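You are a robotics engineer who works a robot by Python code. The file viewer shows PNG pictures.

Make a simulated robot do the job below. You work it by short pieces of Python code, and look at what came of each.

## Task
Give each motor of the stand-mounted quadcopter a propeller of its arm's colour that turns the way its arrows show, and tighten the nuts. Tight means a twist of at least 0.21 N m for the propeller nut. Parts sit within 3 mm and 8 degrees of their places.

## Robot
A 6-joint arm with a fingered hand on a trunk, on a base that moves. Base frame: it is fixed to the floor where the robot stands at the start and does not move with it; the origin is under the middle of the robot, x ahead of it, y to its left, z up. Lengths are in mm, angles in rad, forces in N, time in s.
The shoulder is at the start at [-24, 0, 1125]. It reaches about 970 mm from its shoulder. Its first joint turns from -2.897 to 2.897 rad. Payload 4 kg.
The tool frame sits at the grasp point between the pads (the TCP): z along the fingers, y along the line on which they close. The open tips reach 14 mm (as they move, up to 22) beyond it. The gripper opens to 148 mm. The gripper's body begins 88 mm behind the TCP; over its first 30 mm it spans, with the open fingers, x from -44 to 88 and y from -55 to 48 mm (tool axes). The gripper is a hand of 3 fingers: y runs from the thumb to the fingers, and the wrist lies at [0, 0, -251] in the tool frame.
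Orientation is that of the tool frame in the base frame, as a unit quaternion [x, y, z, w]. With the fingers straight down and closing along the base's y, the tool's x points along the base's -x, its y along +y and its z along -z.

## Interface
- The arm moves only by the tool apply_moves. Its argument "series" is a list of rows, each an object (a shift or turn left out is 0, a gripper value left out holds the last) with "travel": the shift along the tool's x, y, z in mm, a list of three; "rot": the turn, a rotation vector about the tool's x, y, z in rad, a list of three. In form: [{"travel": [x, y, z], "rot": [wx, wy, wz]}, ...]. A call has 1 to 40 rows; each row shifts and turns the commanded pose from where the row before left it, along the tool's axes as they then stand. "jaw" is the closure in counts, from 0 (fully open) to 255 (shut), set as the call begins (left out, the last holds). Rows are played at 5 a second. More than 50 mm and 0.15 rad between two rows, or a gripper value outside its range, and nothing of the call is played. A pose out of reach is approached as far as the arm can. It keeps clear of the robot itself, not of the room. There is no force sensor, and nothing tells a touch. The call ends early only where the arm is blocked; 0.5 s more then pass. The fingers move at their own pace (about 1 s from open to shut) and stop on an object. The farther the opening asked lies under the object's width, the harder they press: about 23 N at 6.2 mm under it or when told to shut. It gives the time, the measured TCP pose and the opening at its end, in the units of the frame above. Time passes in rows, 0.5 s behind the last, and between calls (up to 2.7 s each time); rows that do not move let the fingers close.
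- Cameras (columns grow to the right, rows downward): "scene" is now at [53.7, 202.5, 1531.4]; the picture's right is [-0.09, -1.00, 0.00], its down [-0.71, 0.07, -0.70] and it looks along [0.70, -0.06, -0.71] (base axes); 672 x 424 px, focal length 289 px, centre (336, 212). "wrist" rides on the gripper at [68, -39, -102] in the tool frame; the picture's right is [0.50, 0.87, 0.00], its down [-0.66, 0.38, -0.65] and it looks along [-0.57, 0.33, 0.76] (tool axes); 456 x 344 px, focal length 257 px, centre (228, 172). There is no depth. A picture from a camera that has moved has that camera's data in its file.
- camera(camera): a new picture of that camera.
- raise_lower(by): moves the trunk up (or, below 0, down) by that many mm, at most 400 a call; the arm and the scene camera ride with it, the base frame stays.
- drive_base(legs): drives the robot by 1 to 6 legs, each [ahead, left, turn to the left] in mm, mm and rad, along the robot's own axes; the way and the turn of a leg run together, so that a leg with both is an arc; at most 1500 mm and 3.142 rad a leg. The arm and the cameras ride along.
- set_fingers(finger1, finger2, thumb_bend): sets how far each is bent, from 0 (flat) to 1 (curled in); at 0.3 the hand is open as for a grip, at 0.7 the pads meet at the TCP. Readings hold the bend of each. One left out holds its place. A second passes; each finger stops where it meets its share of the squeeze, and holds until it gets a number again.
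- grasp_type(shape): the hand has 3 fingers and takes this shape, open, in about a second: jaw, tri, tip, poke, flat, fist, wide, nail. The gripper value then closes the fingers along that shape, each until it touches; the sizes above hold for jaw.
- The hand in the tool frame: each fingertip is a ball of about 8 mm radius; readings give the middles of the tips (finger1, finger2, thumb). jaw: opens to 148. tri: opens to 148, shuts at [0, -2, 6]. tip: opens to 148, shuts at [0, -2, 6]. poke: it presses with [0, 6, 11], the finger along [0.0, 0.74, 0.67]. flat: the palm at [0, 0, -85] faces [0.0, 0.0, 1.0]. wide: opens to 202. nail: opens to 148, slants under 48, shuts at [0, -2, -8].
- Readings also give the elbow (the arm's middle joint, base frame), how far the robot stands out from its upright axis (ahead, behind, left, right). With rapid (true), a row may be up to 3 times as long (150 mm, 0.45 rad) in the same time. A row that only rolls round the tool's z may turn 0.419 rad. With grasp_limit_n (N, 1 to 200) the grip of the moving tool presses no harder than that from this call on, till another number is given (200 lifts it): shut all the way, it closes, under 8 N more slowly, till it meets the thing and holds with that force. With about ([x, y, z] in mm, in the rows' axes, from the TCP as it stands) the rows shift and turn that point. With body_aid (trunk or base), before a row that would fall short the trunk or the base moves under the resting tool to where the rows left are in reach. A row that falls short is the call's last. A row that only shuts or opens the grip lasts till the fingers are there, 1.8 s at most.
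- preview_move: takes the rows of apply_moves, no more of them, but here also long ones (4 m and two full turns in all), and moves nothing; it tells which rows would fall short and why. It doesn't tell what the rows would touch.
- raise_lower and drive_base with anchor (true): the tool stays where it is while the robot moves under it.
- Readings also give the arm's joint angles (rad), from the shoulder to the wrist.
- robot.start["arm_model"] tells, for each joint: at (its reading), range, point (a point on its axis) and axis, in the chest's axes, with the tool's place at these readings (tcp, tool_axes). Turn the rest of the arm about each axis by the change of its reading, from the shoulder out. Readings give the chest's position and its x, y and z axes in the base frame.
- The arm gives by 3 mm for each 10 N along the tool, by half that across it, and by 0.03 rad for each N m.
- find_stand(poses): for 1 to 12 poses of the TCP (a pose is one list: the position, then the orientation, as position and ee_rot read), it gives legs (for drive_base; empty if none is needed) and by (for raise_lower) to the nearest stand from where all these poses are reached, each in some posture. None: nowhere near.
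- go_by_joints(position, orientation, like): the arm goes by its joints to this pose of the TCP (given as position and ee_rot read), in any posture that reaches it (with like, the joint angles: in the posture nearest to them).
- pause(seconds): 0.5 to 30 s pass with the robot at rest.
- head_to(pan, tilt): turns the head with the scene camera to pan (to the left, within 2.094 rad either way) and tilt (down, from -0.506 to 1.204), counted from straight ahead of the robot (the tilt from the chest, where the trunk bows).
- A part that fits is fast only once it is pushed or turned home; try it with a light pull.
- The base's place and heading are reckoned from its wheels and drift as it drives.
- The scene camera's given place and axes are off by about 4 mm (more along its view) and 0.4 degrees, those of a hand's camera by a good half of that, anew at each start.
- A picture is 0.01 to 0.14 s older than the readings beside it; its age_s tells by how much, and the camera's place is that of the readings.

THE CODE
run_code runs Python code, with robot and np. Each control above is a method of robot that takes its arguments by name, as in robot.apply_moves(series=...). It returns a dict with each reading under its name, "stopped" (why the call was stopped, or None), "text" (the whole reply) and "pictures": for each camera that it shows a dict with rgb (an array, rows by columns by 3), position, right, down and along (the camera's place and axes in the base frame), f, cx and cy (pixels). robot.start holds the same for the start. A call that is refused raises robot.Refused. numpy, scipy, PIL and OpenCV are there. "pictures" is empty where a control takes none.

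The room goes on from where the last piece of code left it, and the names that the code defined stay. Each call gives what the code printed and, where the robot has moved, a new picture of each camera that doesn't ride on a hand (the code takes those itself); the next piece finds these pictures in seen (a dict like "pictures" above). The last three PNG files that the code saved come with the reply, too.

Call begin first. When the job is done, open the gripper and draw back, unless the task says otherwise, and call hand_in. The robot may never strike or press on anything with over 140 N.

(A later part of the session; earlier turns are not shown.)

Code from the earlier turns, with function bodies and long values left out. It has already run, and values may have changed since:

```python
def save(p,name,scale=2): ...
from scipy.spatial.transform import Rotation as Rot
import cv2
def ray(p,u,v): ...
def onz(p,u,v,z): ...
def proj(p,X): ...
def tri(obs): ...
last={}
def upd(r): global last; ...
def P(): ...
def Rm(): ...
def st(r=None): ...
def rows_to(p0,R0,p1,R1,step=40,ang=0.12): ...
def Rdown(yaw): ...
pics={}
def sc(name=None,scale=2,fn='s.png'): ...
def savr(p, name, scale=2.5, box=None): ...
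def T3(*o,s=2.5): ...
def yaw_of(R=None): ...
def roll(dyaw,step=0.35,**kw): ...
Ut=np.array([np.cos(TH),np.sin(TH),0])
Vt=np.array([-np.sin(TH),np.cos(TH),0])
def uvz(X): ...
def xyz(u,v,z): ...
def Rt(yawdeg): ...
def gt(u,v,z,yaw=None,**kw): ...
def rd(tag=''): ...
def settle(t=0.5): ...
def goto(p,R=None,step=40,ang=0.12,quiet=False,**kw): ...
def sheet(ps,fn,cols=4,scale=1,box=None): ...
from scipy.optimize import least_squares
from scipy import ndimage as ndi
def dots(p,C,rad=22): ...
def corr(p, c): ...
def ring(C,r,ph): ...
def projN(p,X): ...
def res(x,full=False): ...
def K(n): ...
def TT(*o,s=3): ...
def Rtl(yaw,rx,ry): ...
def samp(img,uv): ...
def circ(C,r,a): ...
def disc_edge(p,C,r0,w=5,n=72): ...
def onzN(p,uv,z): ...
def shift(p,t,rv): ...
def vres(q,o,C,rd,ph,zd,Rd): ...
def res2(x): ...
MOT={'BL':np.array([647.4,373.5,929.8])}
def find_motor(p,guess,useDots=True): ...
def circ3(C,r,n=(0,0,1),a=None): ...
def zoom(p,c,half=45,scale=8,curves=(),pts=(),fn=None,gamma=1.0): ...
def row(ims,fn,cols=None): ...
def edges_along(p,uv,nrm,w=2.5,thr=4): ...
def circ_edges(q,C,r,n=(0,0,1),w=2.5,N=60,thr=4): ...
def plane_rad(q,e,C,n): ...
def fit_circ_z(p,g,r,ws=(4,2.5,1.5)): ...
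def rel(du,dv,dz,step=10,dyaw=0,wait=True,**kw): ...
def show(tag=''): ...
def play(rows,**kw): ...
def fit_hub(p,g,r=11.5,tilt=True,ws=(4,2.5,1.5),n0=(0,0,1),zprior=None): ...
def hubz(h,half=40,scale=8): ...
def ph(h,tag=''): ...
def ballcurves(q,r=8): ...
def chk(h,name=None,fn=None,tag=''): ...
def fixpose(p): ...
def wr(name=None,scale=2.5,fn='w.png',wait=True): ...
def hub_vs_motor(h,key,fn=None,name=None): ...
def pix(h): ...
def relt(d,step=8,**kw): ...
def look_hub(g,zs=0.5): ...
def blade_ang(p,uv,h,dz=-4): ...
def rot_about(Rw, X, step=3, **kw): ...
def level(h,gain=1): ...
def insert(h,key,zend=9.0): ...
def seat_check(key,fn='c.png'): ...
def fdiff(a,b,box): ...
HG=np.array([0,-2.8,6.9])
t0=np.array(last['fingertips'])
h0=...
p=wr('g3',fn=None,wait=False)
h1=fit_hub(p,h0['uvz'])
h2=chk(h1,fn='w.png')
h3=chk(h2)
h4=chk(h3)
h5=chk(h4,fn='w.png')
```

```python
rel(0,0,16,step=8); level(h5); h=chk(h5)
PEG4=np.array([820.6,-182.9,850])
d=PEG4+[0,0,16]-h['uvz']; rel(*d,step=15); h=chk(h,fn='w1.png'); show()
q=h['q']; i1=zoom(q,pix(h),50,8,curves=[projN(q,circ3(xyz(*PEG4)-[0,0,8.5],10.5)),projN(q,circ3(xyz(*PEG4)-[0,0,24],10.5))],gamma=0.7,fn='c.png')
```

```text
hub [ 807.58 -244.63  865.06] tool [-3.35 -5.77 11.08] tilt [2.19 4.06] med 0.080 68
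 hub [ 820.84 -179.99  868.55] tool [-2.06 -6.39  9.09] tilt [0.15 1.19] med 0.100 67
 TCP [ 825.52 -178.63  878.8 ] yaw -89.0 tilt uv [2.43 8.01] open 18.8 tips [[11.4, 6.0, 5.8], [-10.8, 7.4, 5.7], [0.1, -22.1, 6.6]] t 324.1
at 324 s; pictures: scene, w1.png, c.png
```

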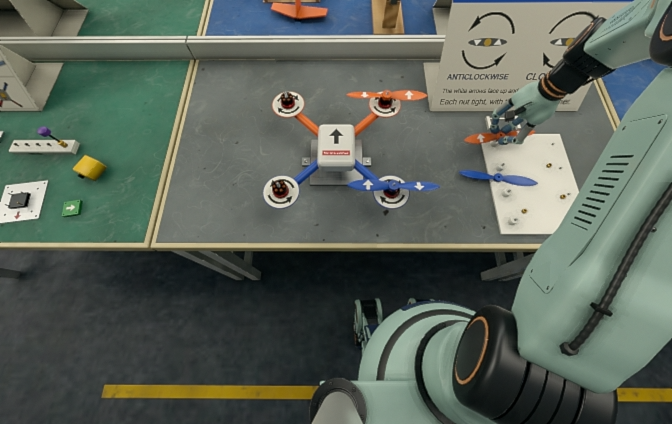

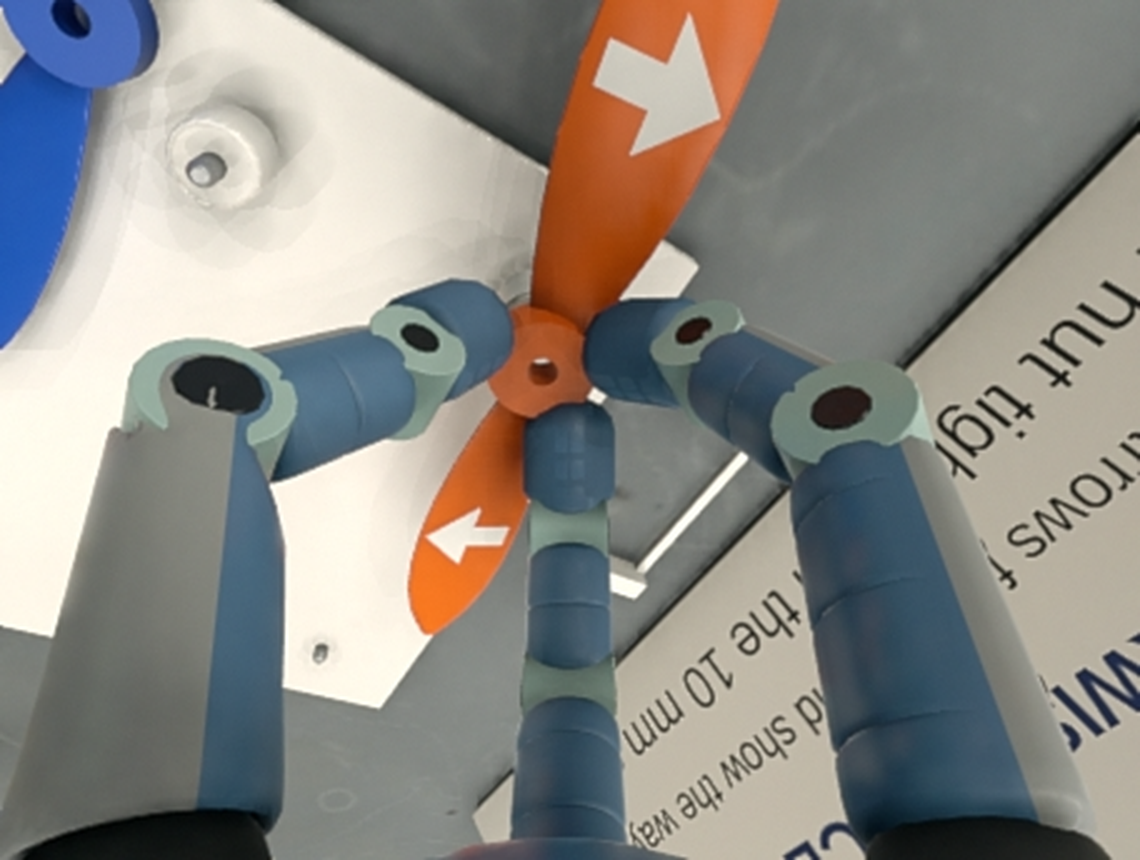

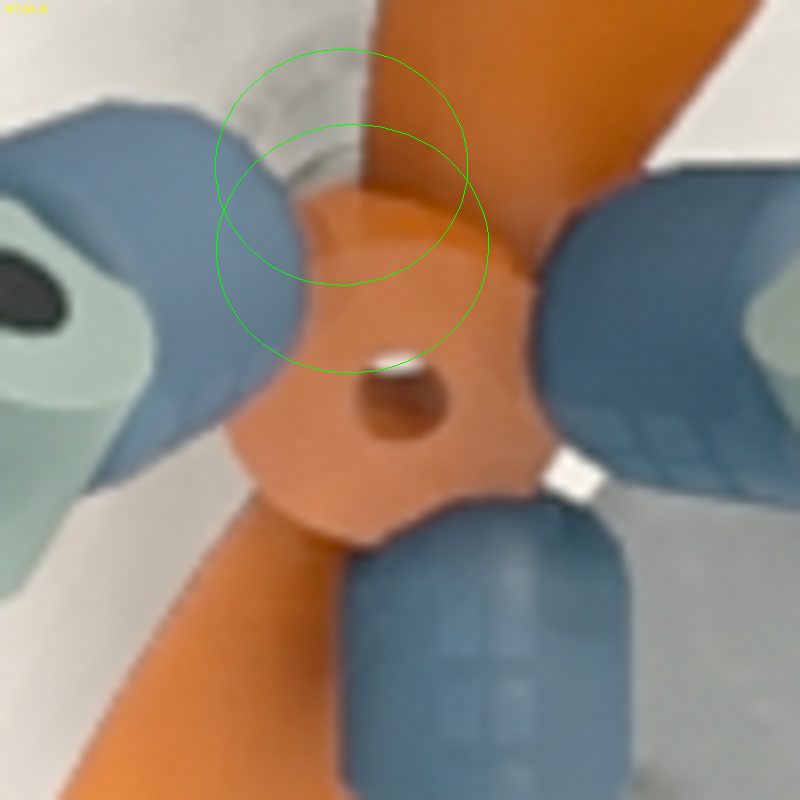

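```python
def arrow_corners(p,seed,dbg=False):
    img=p['rgb'].astype(np.float32); s=4
    x0,y0=max(0,int(seed[0]-45)),max(0,int(seed[1]-45)); cr=img[y0:y0+90,x0:x0+90]
    big=cv2.resize(cr,None,fx=s,fy=s,interpolation=cv2.INTER_CUBIC)
    w=big.min(-1); sx,sy=int((seed[0]-x0)*s),int((seed[1]-y0)*s)
    hi=w[sy,sx]; 
    lab,_=ndi.label(w>hi*0.62); m=lab==lab[sy,sx]
    rg=ndi.binary_dilation(m,iterations=10)&~ndi.binary_dilation(m,iterations=6); lo=np.percentile(w[rg],40)
    lab,_=ndi.label(w>(hi+lo)/2); m=(lab==lab[sy,sx]).astype(np.uint8)
    c=max(cv2.findContours(m,cv2.RETR_EXTERNAL,cv2.CHAIN_APPROX_NONE)[0],key=len)
    for eps in np.arange(2,16,0.5):
        ap=cv2.approxPolyDP(c,eps,True)[:,0]
        if len(ap)<=7: break
    if len(ap)!=7: return None
    c=c[:,0].astype(float); idx=[int(np.argmin(np.abs(c-a).sum(1))) for a in ap]; lines=[]
    cen=c.mean(0)
    for i in range(7):
        a,b=idx[i],idx[(i+1)%7]; seg=c[a:b+1] if b>a else np.r_[c[a:],c[:b+1]]
        k=max(2,int(len(seg)*0.2)); seg=seg[k:-k] if len(seg)>2*k+2 else seg
        mu=seg.mean(0); d=np.linalg.svd(seg-mu)[2][0]; lines.append((mu,d))
    out=[]
    for i in range(7):
        (m1,d1),(m2,d2)=lines[i-1],lines[i]; t=np.linalg.solve(np.c_[d1,-d2],m2-m1); out.append(m1+t[0]*d1)
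    out=(np.array(out)+0.5)/s+[x0,y0]
    e=np.roll(out,-1,0)-out; cr_=e[np.arange(7)-1,0]*e[:,1]-e[np.arange(7)-1,1]*e[:,0]
    sg=np.sign(np.sign(cr_).sum()); conc=np.where(np.sign(cr_)!=sg)[0]
    if len(conc)!=2: return None
    a,b=conc; tip=(a+2)%7 if (b-a)==4 else (b+2)%7
    return np.roll(out,-tip,0)
SE={'h_b':[(420/3,280/3),(1003/3,245/3)],'h_a':[None,(650/3,530/3)],'g4':[(755/2.5,130/2.5),(450/2.5,527/2.5)],'g5':None,'BRdone':[(825/3,100/3),(568/3,548/3)],'g1':[(722/2.5,75/2.5),(492/2.5,435/2.5)]}
ims=[];AC={}
for k,v in SE.items():
    if not v: continue
    for j,sd in enumerate(v):
        if sd is None: continue
        c=arrow_corners(pics[k],sd); AC[k,j]=c
        if c is not None: ims.append(zoom(pics[k],sd,35,5,curves=[c],pts=c[:1]))
        else: print('fail',k,j)
row(ims,'c.png',5)
```

```text
at 324 s; pictures: c.png
```

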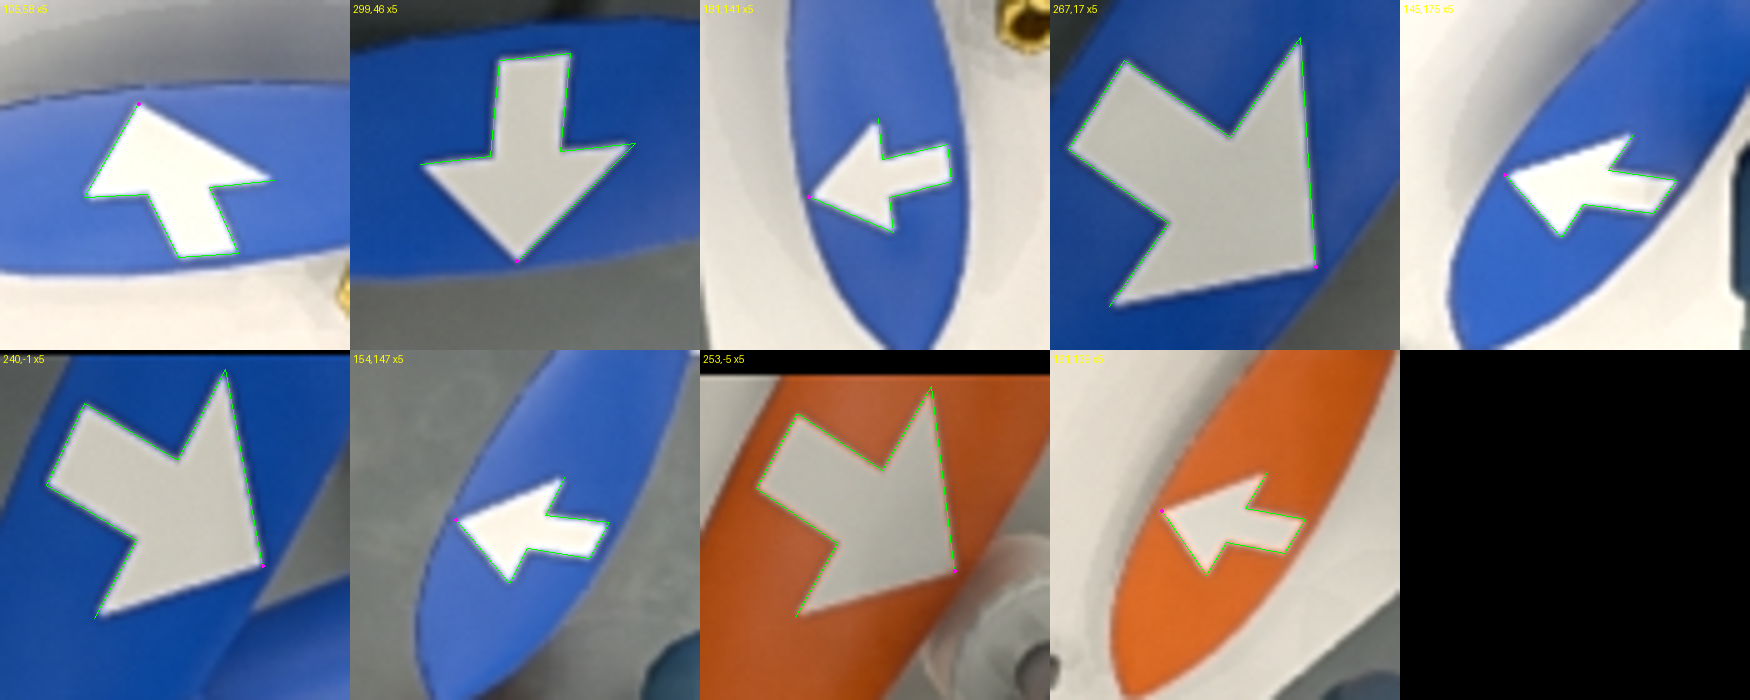

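```python
VW={'h_b':(597.2,-181,850),'h_a':(597.2,-181,850),'g4':(597.2,-181,850),'BRdone':(645.35,123.7,939.3),'g1':(812,-239.2,834.5)}
RIM={};x0=[]
def Rp(y,t): return Rot.from_rotvec([t[0],t[1],0]).as_matrix()@Rot.from_euler('z',y).as_matrix()
F2=np.diag([-1.,-1,1])
for k,g in VW.items():
    hh=fit_hub(pics[k],g,tilt=False,zprior=(g[2],0.2)); q=hh['q']; RIM[k]=circ_edges(q,hh['C'],11.5,w=1.2)
    j=0 if (k,0) in AC else 1
    d=onzN(q,AC[k,j],g[2]-3).mean(0)-hh['C']; y=np.arctan2(d[1],d[0])+np.pi*j
    x0+=[*hh['C'],y,0,0]
    if k=='h_b': A0=(onzN(q,AC[k,0],g[2]-3)-hh['C'])@Rp(y,[0,0])
def res3(x):
    A=x[:21].reshape(7,3); out=[[A[:,1].mean()-0]]
    for i,(k,g) in enumerate(VW.items()):
        v=x[21+6*i:27+6*i]; q=K(k); R=Rp(v[3],v[4:]); 
        for j in (0,1):
            if (k,j) in AC: out.append((projN(q,v[:3]+(A@(F2 if j else np.eye(3)))@R.T)-AC[k,j]).ravel()/0.25)
        out+=[(plane_rad(q,RIM[k],v[:3],R[:,2])-11.5)/0.2,v[4:]/0.006,[(v[2]-g[2])/(0.25 if k=='BRdone' else 0.8)]]
    return np.concatenate(out)
f=least_squares(res3,np.r_[A0.ravel(),x0],loss='soft_l1',x_scale='jac'); ARW=f.x[:21].reshape(7,3); print(ARW,np.std(f.fun))
for i,k in enumerate(VW): v=f.x[21+6*i:27+6*i]; print(k,uvz(v[:3]),np.degrees(v[3:]))
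def fit_prop(p,seeds,C0,n0,hand=1,rim=True):
    q=K(p); A=ARW if hand==1 else (ARW*[1,-1,1])[[0,6,5,4,3,2,1]]
    cs=[arrow_corners(q,s) if s is not None else None for s in seeds]
    j=0 if cs[0] is not None else 1
    n0=np.array(n0,float); t0=np.array([-n0[1],n0[0]])
    d=onzN(q,cs[j],C0[2]-3).mean(0)-C0; x=np.r_[C0,np.arctan2(d[1],d[0])+np.pi*j,t0]; e=np.zeros((0,2)); eb=e
    def rs(x):
        R=Rp(x[3],x[4:]); out=[]
        for j in (0,1):
            if cs[j] is not None: out.append((projN(q,x[:3]+(A@(F2 if j else np.eye(3)))@R.T)-cs[j]).ravel()/0.25)
        if len(e): out+=[(plane_rad(q,e,x[:3],R[:,2])-11.5)/0.25,(plane_rad(q,eb,x[:3],R[:,2])-3.15)/0.25]
        return np.concatenate(out)
    x=least_squares(rs,x,x_scale='jac').x
    if rim:
        for w in (1.8,1.2):
            n=Rp(x[3],x[4:])[:,2]; e=circ_edges(q,x[:3],11.5,n,w=w); eb=circ_edges(q,x[:3],3.15,n,w=w,N=24)
            f=least_squares(rs,x,loss='cauchy',x_scale='jac'); x=f.x
    R=Rp(x[3],x[4:]); n=R[:,2]; C=x[:3]; r=rs(x)
    sd=[projN(q,C+(A.mean(0)@(F2 if j else np.eye(3)))@R.T) for j in (0,1)]
    return dict(C=C,n=n,R=R,uvz=uvz(C),tool=q['R'].T@(C-q['tcp']),tilt=np.degrees([n@Ut,n@Vt]),med=np.median(np.abs(r[:14]))*0.25,e=np.r_[e,eb],q=q,seeds=sd,hand=hand,nar=sum(c is not None for c in cs))
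p=wr('t',fn=None,wait=False)
hp=fit_prop(p,[(665/2.5,95/2.5),(462/2.5,537/2.5)],h['C'],h['n']); ph(hp); hubz(hp,50).save('c.png')
hq=fit_prop(pics['i1'],[(735/2.5,135/2.5),(452/2.5,513/2.5)],xyz(644.5,123.6,979.5),(0,0,1)); ph(hq,'blue held')
```

```text
[[ 54.88 -12.43  -0.37]
 [ 66.6   -1.37  -3.09]
 [ 58.82  -1.19  -3.05]
 [ 59.04   8.38  -5.44]
 [ 51.7    8.48  -5.79]
 [ 51.43  -1.03  -3.21]
 [ 43.66  -0.84  -3.24]] 0.8963546572720442
h_b [ 597.02 -181.28  850.22] [-68.3    0.08   0.65]
h_a [ 596.87 -181.45  849.13] [111.75  -0.25  -0.25]
g4 [ 596.56 -180.91  850.27] [111.86   0.14   0.12]
BRdone [644.81 124.44 940.59] [104.44   0.16  -0.14]
g1 [ 811.97 -239.03  834.5 ] [118.82   0.02  -0.03]
 hub [ 819.73 -178.5   871.61] tool [-0.13 -7.33  6.23] tilt [ 1.32 -3.54] med 0.279 63
blue held hub [644.08 124.49 980.61] tool [ 0.96 -4.52  5.36] tilt [ 0.08 -3.4 ] med 0.062 66
at 324 s; pictures: c.png
```

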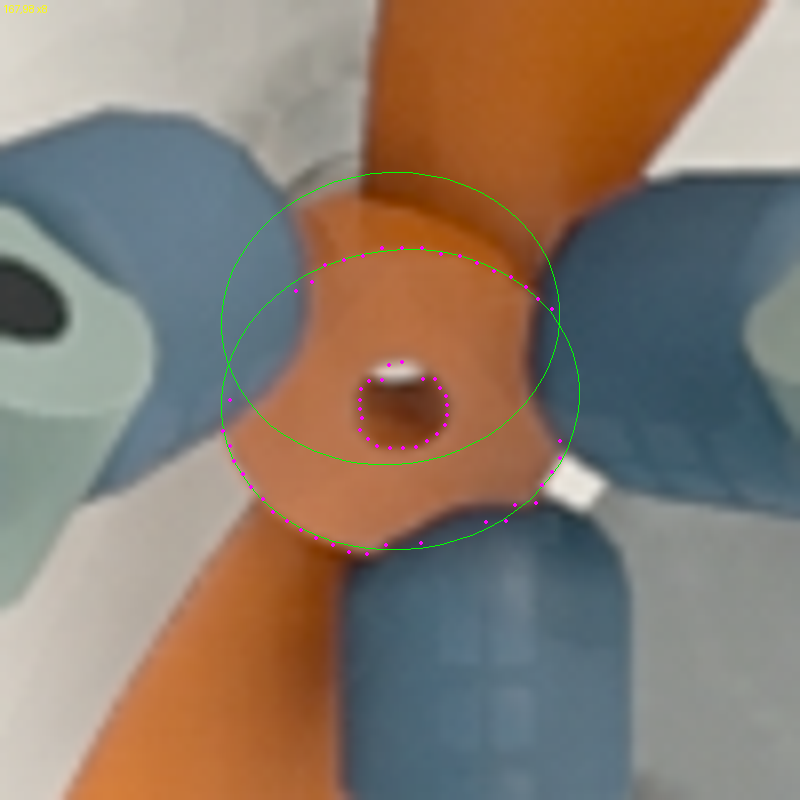

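```python
Mb=find_motor(pics['BRdone'],MOT['BR'])[0]; Mo=find_motor(pics['ORdone'],MOT['OR'])[0]
VW['BRdone']=tuple(Mb+[0,0,8.5]); VW['ORdone']=tuple(Mo+[0,0,8.5])
for j,sd in enumerate([((1372-848)/1.86,65/1.86),((1165-848)/1.86,340/1.86)]): AC['ORdone',j]=arrow_corners(pics['ORdone'],sd)
q=K('ORdone'); C=xyz(*VW['ORdone']); RIM['ORdone']=circ_edges(q,C,11.5,w=1.2); d=onzN(q,AC['ORdone',0],C[2]-3).mean(0)-C
xx=np.r_[f.x,C,np.arctan2(d[1],d[0]),0,0,11.5]
def res4(x):
    A0=x[:21].reshape(7,3); out=[[A0[:,1].mean()*10]]
    for i,(k,g) in enumerate(VW.items()):
        A=A0 if k!='ORdone' else (A0*[1,-1,1])[[0,6,5,4,3,2,1]]
        v=x[21+6*i:27+6*i]; q=K(k); R=Rp(v[3],v[4:]); 
        for j in (0,1):
            if (k,j) in AC: out.append((projN(q,v[:3]+(A@(F2 if j else np.eye(3)))@R.T)-AC[k,j]).ravel()/0.25)
        out+=[(plane_rad(q,RIM[k],v[:3],R[:,2])-x[-1])/0.3,v[4:]/0.006]
        if 'done' in k: out+=[(v[:3]-xyz(*g))/0.3]*9
        else: out+=[[(v[2]-g[2])/0.8]]
    return np.concatenate(out)
f=least_squares(res4,xx,loss='soft_l1',x_scale='jac'); ARW=f.x[:21].reshape(7,3); print(ARW,np.std(f.fun),f.x[-1])
for i,k in enumerate(VW): v=f.x[21+6*i:27+6*i]; print(k,uvz(v[:3])-VW[k],np.degrees(v[3:]))
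hp=fit_prop(p,hp['seeds'],hp['C'],hp['n']); ph(hp)
hq=fit_prop(pics['i1'],hq['seeds'],hq['C'],(0,0,1)); ph(hq,'blue held')
```

```text
[[ 55.36 -12.51  -0.41]
 [ 67.19  -1.39  -3.27]
 [ 59.32  -1.22  -3.21]
 [ 59.55   8.45  -5.63]
 [ 52.15   8.56  -5.91]
 [ 51.89  -1.04  -3.32]
 [ 44.05  -0.86  -3.31]] 0.6468776652884657 11.621483248572387
h_b [ 0.31 -0.24 -0.87] [-68.31   0.14   0.45]
h_a [-0.4  -0.92 -1.74] [111.72  -0.19  -0.21]
g4 [-0.21 -0.49 -0.67] [111.83   0.08   0.05]
BRdone [-0.21  0.04  0.01] [104.42   0.    -0.05]
g1 [ 0.47 -0.33 -1.25] [118.8   -0.04  -0.07]
ORdone [-0.07 -0.13  0.01] [102.07  -0.01  -0.07]
 hub [ 820.06 -178.97  870.63] tool [-0.74 -7.06  7.14] tilt [ 0.61 -3.57] med 0.264 64
blue held hub [644.34 123.83 979.65] tool [ 0.34 -4.18  6.32] tilt [-0.38 -3.25] med 0.052 66
at 324 s; pictures: none, as the robot has not moved
```

```python
def chkp(h,fn=None,key=None):
    p=wr('t',fn=fn,wait=False); C=p['tcp']+p['R']@h['tool']; n0=p['R']@h['q']['R'].T@h['n']
    h2=fit_prop(p,h['seeds'],C,n0,h['hand'])
    if key:
        M,ne,nd,m=find_motor(p,MOT[key]); h2['M']=M
        print('hub-motor',h2['uvz']-M,'tool',h2['tool'],'tilt',h2['tilt'],'res %.2f'%h2['med'],h2['nar'],'| motor',M,ne,nd,'%.2f'%m)
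    else: ph(h2); print('    seeds',np.ravel(h2['seeds']),h2['nar'])
    return h2
hp=chkp(hp); rel(0,0,6); level(hp); hp=chkp(hp); settle(8); hp=chkp(hp,'w.png')
```

```text
hub [ 820.06 -178.97  870.64] tool [-0.74 -7.06  7.14] tilt [ 0.44 -3.6 ] med 0.273 65
    seeds [260.2   34.27 189.71 214.76] 2
 hub [ 820.28 -179.31  877.07] tool [-0.72 -7.11  7.15] tilt [-0.09  0.12] med 0.186 62
    seeds [259.94  34.06 189.77 214.79] 2
 hub [ 820.17 -179.17  877.19] tool [-0.58 -7.19  7.02] tilt [-0.46 -0.15] med 0.241 67
    seeds [260.34  33.87 189.63 214.54] 2
at 334 s; pictures: scene, w.png
```

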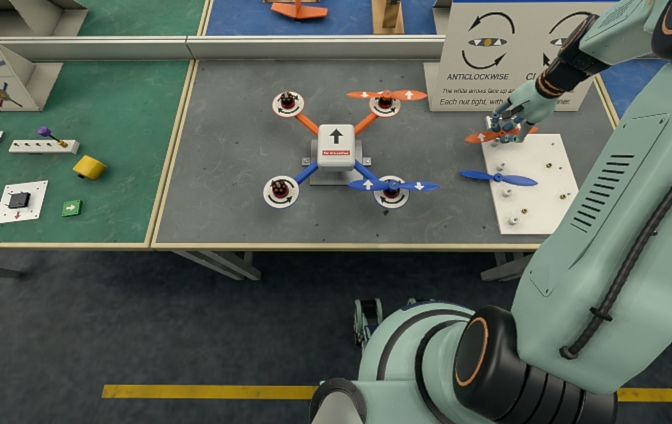

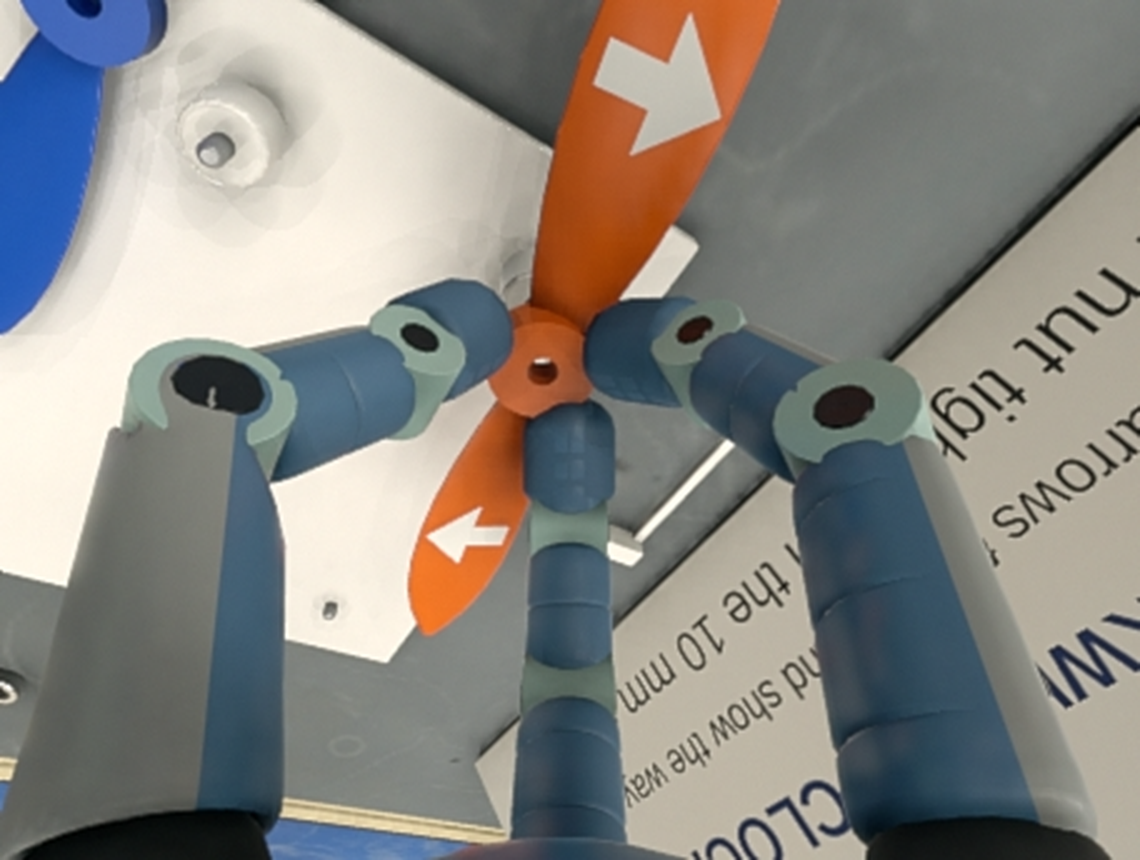

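```python
rel(-20,0,115,step=15); rel(0,300,0,step=20); hp=chkp(hp)
d=MOT['OL']+[0,0,62]-hp['uvz']; rel(*d,step=20); hp=chkp(hp,'w.png','OL'); show()
```

```text
hub [800.01 121.4  989.46] tool [-0.31 -7.1   6.87] tilt [0.16 0.59] med 0.187 63
    seeds [259.54  32.82 190.54 215.39] 2
hub-motor [-0.14  0.17 63.63] tool [-0.25 -7.09  6.9 ] tilt [0.21 2.17] res 0.16 2 | motor [896.06 372.07 930.64] 29 3 0.25
 TCP [ 903.04  371.43 1001.4 ] yaw -88.8 tilt uv [2.95 4.21] open 19.1 tips [[11.2, 5.4, 5.8], [-10.9, 6.2, 6.3], [0.1, -22.1, 6.6]] t 344.3
at 344 s; pictures: scene, w.png
```

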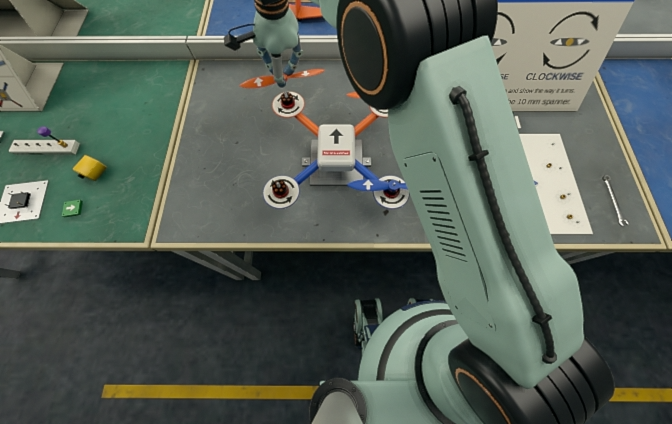

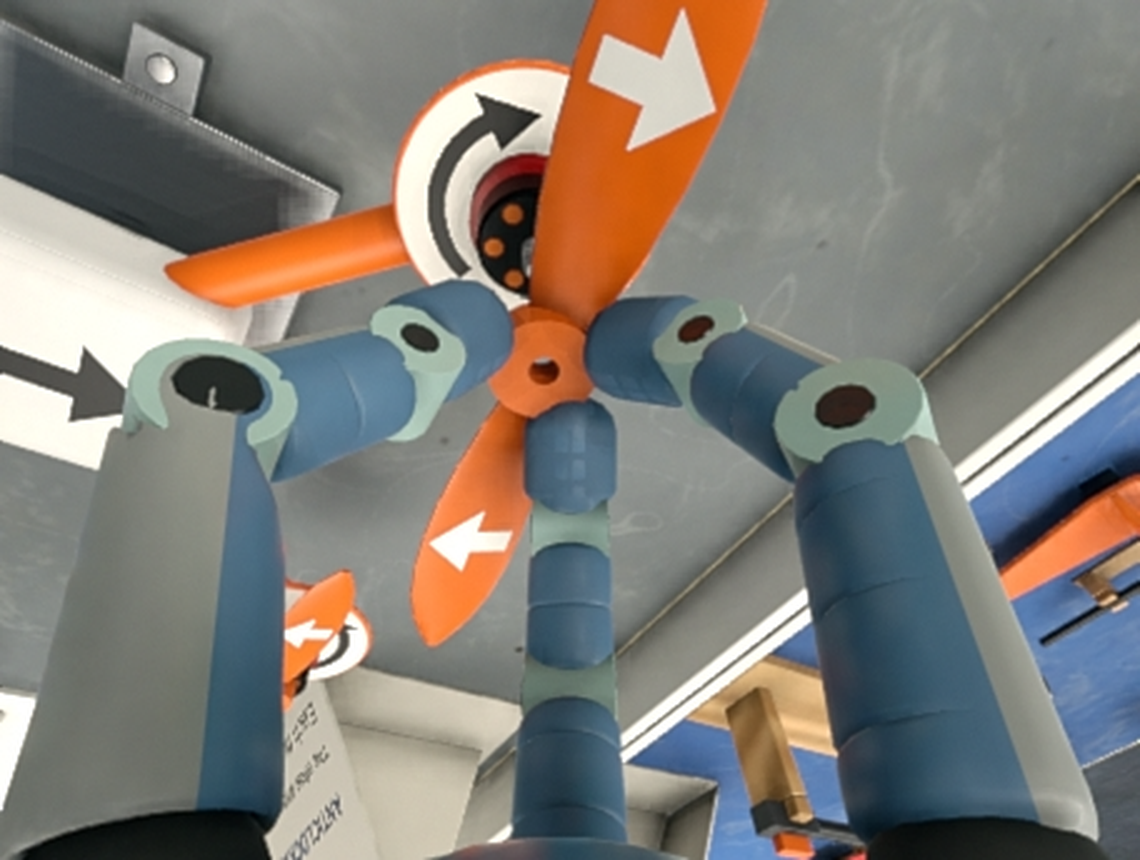

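```python
def insertp(h,key):
    d=h['uvz']-h['M']
    for zt in (38,27):
        rel(-d[0],-d[1],zt-d[2],step=6); h=chkp(h,key=key); d=h['uvz']-h['M']
    rel(-d[0],-d[1],25-d[2],step=6); h=chkp(h,key=key); d=h['uvz']-h['M']
    for i in range(3):
        if np.hypot(*d[:2])<0.55: break
        rel(-d[0],-d[1],0); h=chkp(h,key=key); d=h['uvz']-h['M']
    p0=pix(h)
    for dz in (-2,-2,-2,-2.5):
        rel(0,0,dz,step=1); h=chkp(h,'w.png',key); print('   dpix',pix(h)-p0)
        if np.abs(pix(h)-p0).max()>1.5: print('blocked?'); return h,False
    return h,True
level(hp); hp=chkp(hp,key='OL'); hp,ok=insertp(hp,'OL')
```

```text
hub-motor [-0.18 -0.36 63.54] tool [-0.35 -7.03  7.04] tilt [0.33 0.36] res 0.18 2 | motor [897.55 370.78 929.01] 24 3 0.10
hub-motor [ 0.75  0.69 37.68] tool [-0.35 -7.02  7.12] tilt [0.37 0.43] res 0.15 2 | motor [897.01 371.86 930.82] 30 1 0.14
hub-motor [-0.11 -0.12 26.64] tool [-0.35 -7.01  7.03] tilt [0.48 0.45] res 0.17 2 | motor [896.9  370.17 929.08] 29 1 0.17
hub-motor [-0.17 -0.25 25.3 ] tool [-0.34 -7.03  6.99] tilt [0.55 0.39] res 0.20 2 | motor [897.1  370.57 930.74] 28 0 0.13
hub-motor [-0.11 -0.16 23.78] tool [-0.33 -7.03  6.97] tilt [0.55 0.42] res 0.19 2 | motor [897.47 371.2  929.66] 27 0 0.15
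   dpix [ 0. -0.]
hub-motor [-0.2  -0.29 21.7 ] tool [-0.34 -7.    7.08] tilt [0.94 0.52] res 0.12 2 | motor [898.4  370.1  930.63] 28 0 0.11
   dpix [ 0.04 -0.07]
hub-motor [-0.03 -0.24 19.13] tool [-0.35 -7.    7.21] tilt [0.69 0.62] res 0.10 2 | motor [897.34 371.36 930.91] 29 0 0.11
   dpix [ 0.05 -0.21]
hub-motor [-0.01 -0.15 16.78] tool [-0.36 -7.01  7.21] tilt [0.77 0.76] res 0.12 2 | motor [897.39 371.15 930.58] 35 0 0.17
   dpix [ 0.02 -0.22]
at 354 s; pictures: scene, w.png
```

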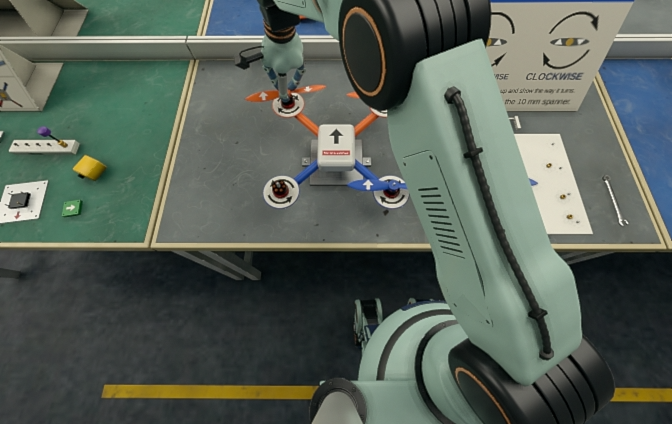

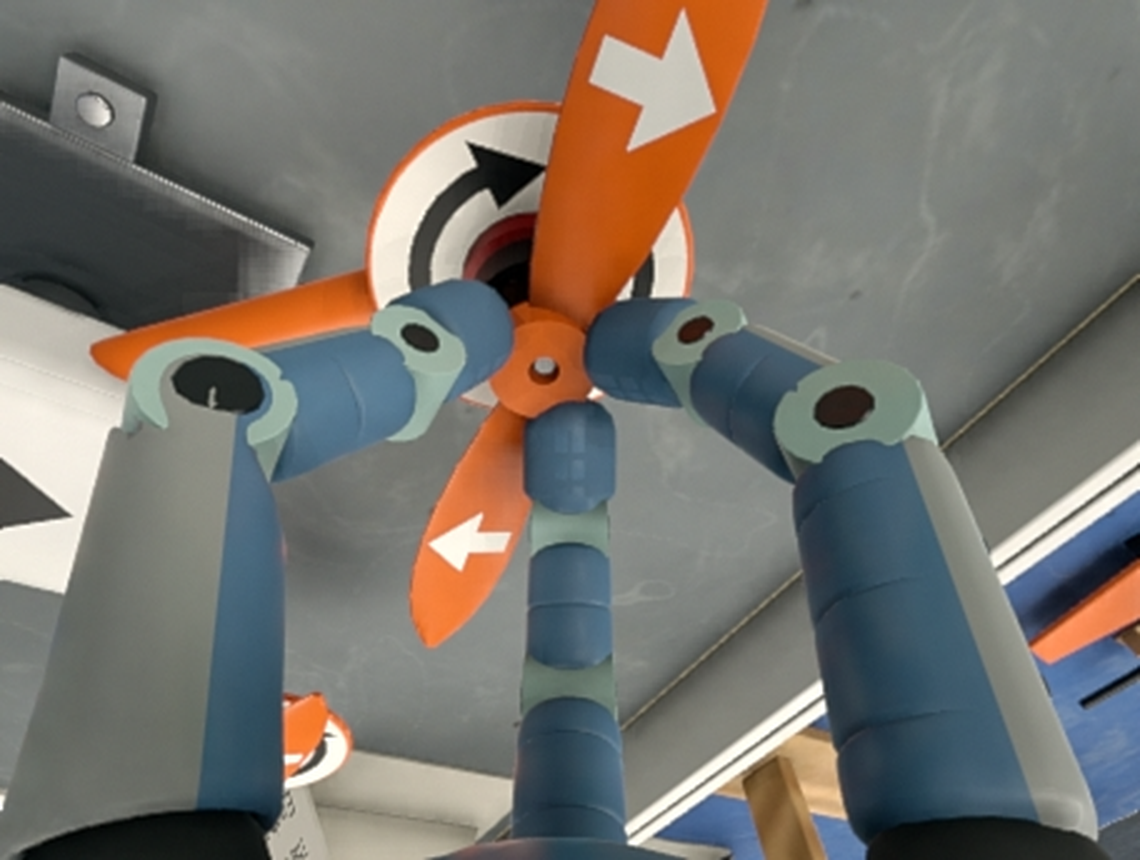

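```python
rel(0,0,-6.5,step=2); hp=chkp(hp,key='OL')
play([{}]*4,jaw=190); play([{}]*4,jaw=110); rel(0,0,25); seat_check('OL')
def toolray(q,u,v):
    o,d=ray(q,u,v); return q['R'].T@(o-q['tcp']),q['R'].T@d
def onx(q,u,v,x=9.5):
    o,d=toolray(q,u,v); return o+d*(x-o[0])/d[0]
q=K('i1'); print('tip shape thumb',q['tips'][2],'DIP',onx(q,435/2.5,342/2.5),'PIP',onx(q,240/2.5,390/2.5,11))
q=K(pics['sh_nail'][2]); print('nail thumb',q['tips'][2],'DIP',onx(q,128+126/4,85+(832-640)/4),'PIP',onx(q,(878-820)/0.9,135/0.9,11))
rel(0,0,40,step=20)
gt(780,250,1010,-90); gt(716,-172,1000,-92); gt(716,-172,885,-92); wr('g1',2.5,wait=False)
h0=look_hub((715.6,-171.7,834))
```

```text
hub-motor [-0.13  0.09 10.37] tool [-0.38 -7.08  7.35] tilt [1.   1.56] res 0.11 2 | motor [896.39 371.16 931.08] 31 0 0.23
OL (array([897.43, 371.81, 930.57]), 51, 0, np.float64(0.15146549902407003))
tip shape thumb [  0.3 -19.    6.5] DIP [  9.5  -31.67 -13.95] PIP [ 11.   -51.91 -41.67]
nail thumb [ -0.7 -15.1  -7.8] DIP [  9.5  -36.86 -14.16] PIP [ 11.   -59.23 -42.76]
at [ 781.2   250.69 1010.2 ] err [1.2  0.69 0.2 ] ang [ 0.25 -0.05  0.22] t 364.2
at [ 713.73 -173.31 1000.1 ] err [-2.27 -1.31  0.1 ] ang [-0.16 -0.02 -0.23] t 367.3
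at [ 715.49 -170.99  885.1 ] err [-0.51  1.01  0.1 ] ang [-0.16 -0.02 -0.23] t 368.8
 hub [ 717.56 -170.43  834.21] tool [ 1.49  1.26 50.04] tilt [0.02 0.01] med 0.140 82
at 369 s; pictures: scene, c.png, w.png
```

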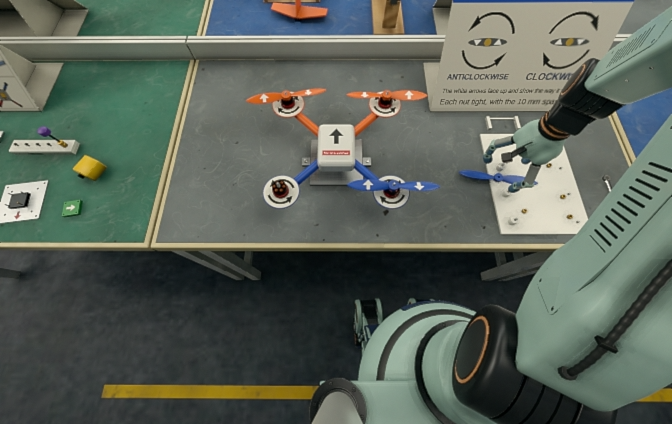

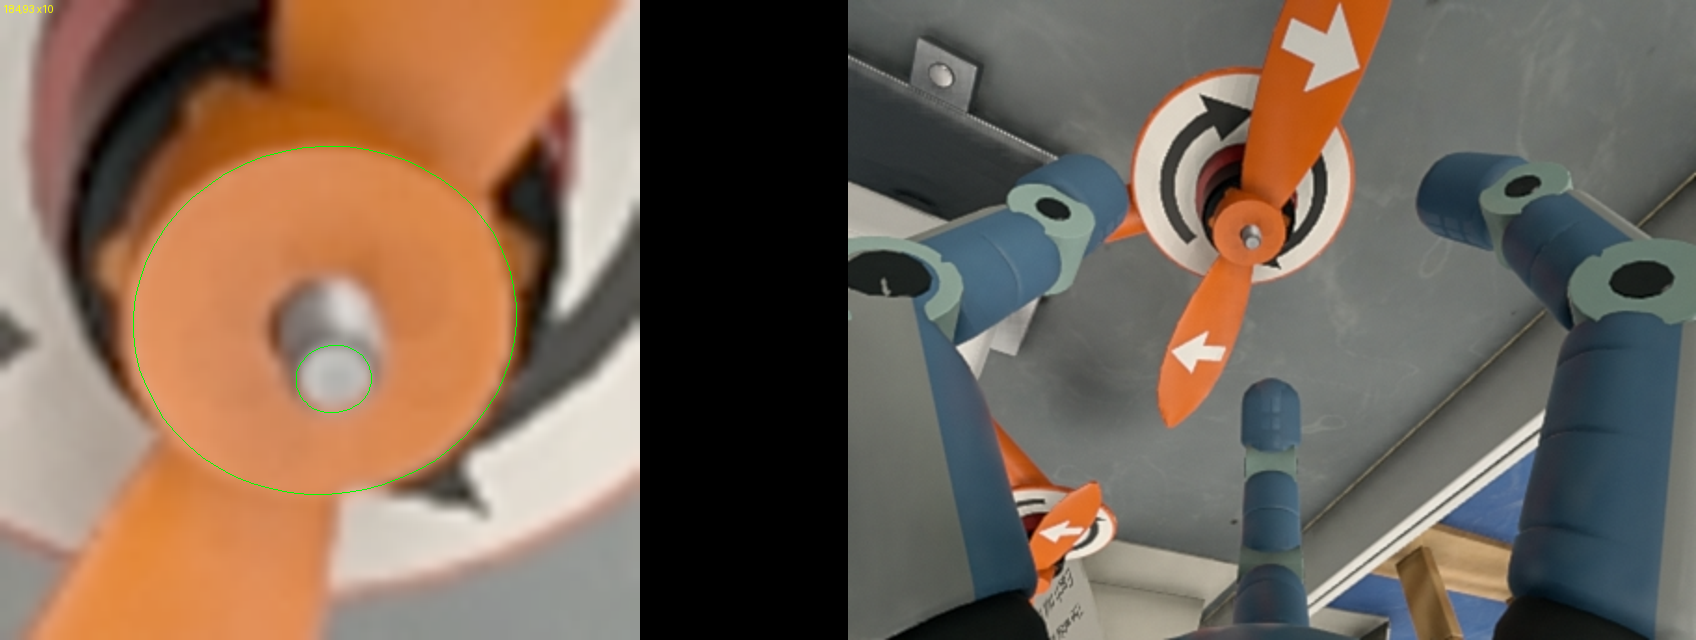

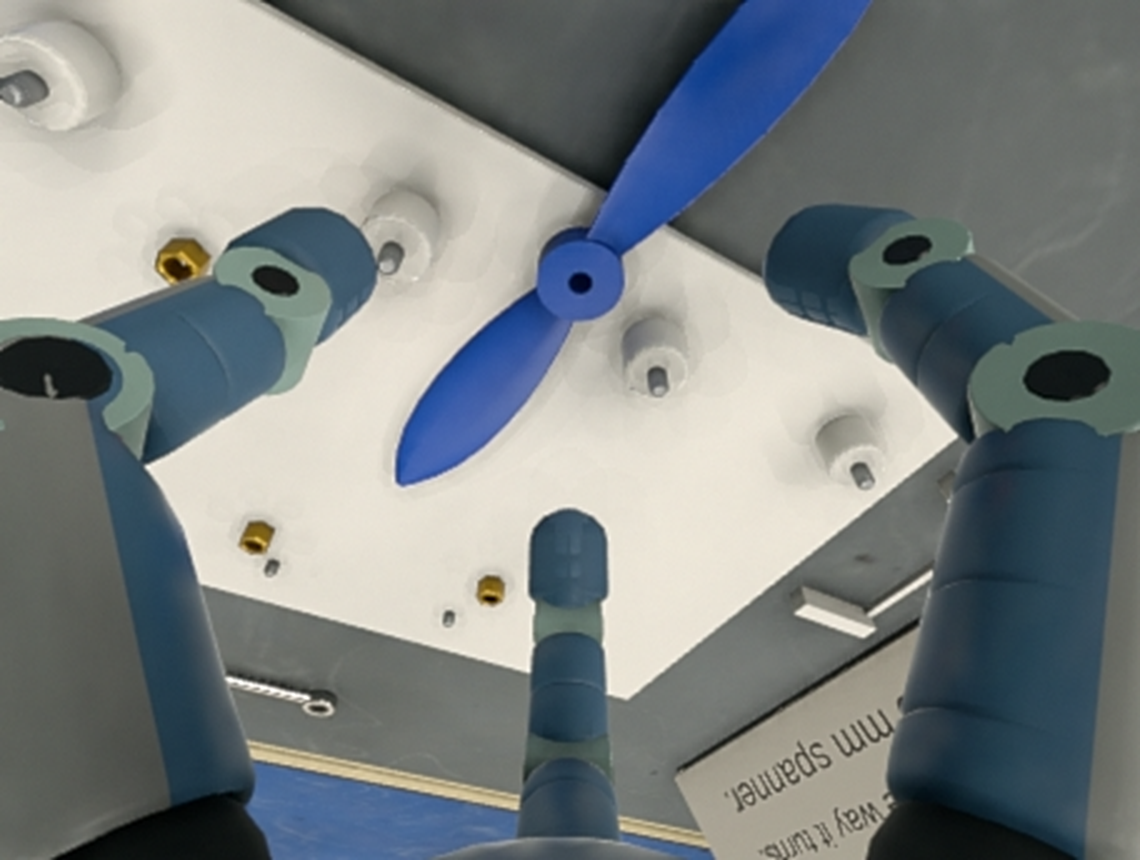

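```python
q=K('g1')
for nm,uv in [('peg2',(388,266)),('peg3',(658,388))]:
    X=onz(q,uv[0]/2.5,uv[1]/2.5,850); print(nm,uvz(X),q['R'].T@(X-h0['C']))
for nm,uv in [('pin2',(271,572)),('pin3',(448,622))]:
    X=onz(q,uv[0]/2.5,uv[1]/2.5,831); print(nm,uvz(X))
print(blade_ang('g1',(401/2.5,484/2.5),h0))
relt(h0['tool']-[0,0,30]); h0=look_hub((716.5,-171,834.2))
play([{}]*5,jaw=248); show(); t0=np.array(last['fingertips'])
relt(h0['tool']-[0,0,16],step=4); show()
for i in range(4):
    rel(0,0,-1); show()
wr('t',2.5)
```

```text
peg2 [ 672.57 -179.94  850.  ] [-11.33 -44.6  -15.71]
peg3 [ 746.19 -180.5   850.  ] [ -8.99  29.   -15.79]
pin2 [ 670.77 -339.69  831.  ]
pin3 [ 745.04 -340.25  831.  ]
(np.float64(7.556331623453472), np.float64(99.73761750931129))
 hub [ 717.4  -171.91  834.93] tool [-0.19 -0.08 29.18] tilt [0.01 0.  ] med 0.110 82
 TCP [ 716.18 -168.79  864.2 ] yaw -92.2 tilt uv [-0.02 -0.16] open 2.9 tips [[8.3, 5.3, 5.4], [-9.1, 5.4, 6.9], [0.5, -9.8, 6.2]] t 373.8
 TCP [ 716.23 -170.15  849.6 ] yaw -92.2 tilt uv [-0.02 -0.16] open 2.9 tips [[8.3, 5.3, 5.4], [-9.1, 5.4, 6.9], [0.5, -9.8, 6.2]] t 375.5
 TCP [ 716.23 -170.15  849.  ] yaw -92.2 tilt uv [-0.02 -0.16] open 3.5 tips [[8.3, 5.3, 5.4], [-7.8, 5.8, 6.0], [0.5, -9.8, 6.2]] t 376.5
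 TCP [ 716.  -167.5  850.3] yaw -92.2 tilt uv [-0.02 -0.16] open 3.0 tips [[8.3, 5.3, 5.4], [-9.3, 5.5, 6.5], [0.5, -9.8, 6.2]] t 377.8
 TCP [ 715.93 -169.34  849.7 ] yaw -92.2 tilt uv [ 0.04 -0.25] open 4.6 tips [[7.8, 4.5, 4.5], [-8.1, 5.0, 4.8], [0.5, -9.8, 6.2]] t 378.7
 TCP [ 716.41 -169.47  849.8 ] yaw -92.2 tilt uv [ 0.04 -0.25] open 4.4 tips [[8.9, 5.1, 5.5], [-8.3, 4.6, 6.6], [0.5, -9.8, 6.2]] t 379.9
at 380 s; pictures: scene, w.png
```

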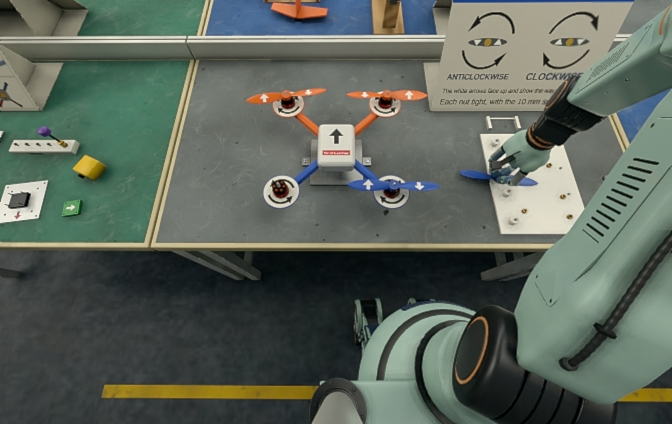

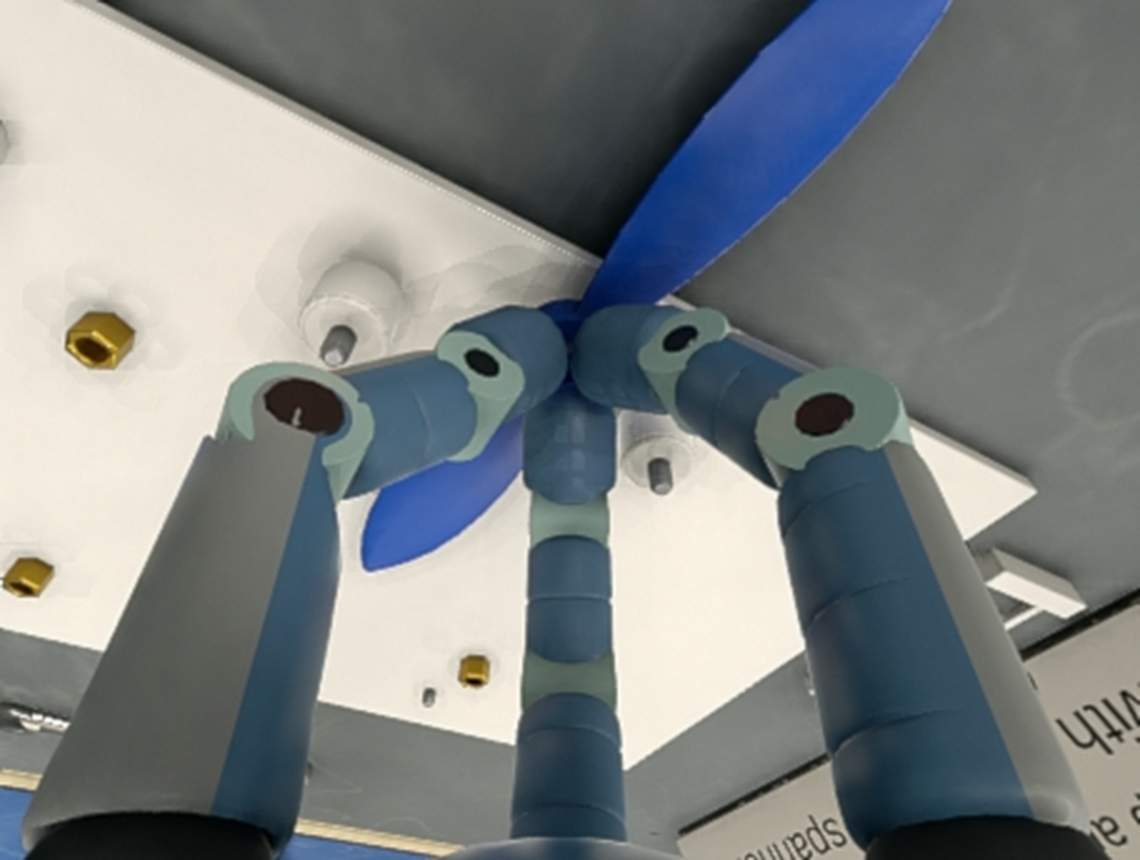

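```python
rel(0,0,1.5); rel(-9,-62,0,step=5); show(); wr('t',2.5,'w1.png')
rel(0,0,25); play([{}]*4,jaw=165); settle(); h0=look_hub((708,-233,834.2)); save(pics['g2'],'w2.png',2.5)
```

```text
TCP [ 708.42 -231.81  848.8 ] yaw -92.2 tilt uv [-0.02 -0.16] open 3.9 tips [[7.9, 5.0, 4.7], [-8.7, 5.0, 6.0], [0.5, -9.8, 6.2]] t 385.0
 hub [ 706.36 -233.87  834.64] tool [-0.37 -1.4  37.49] tilt [-0.  0.] med 0.172 24
at 389 s; pictures: scene, w1.png, w2.png
```

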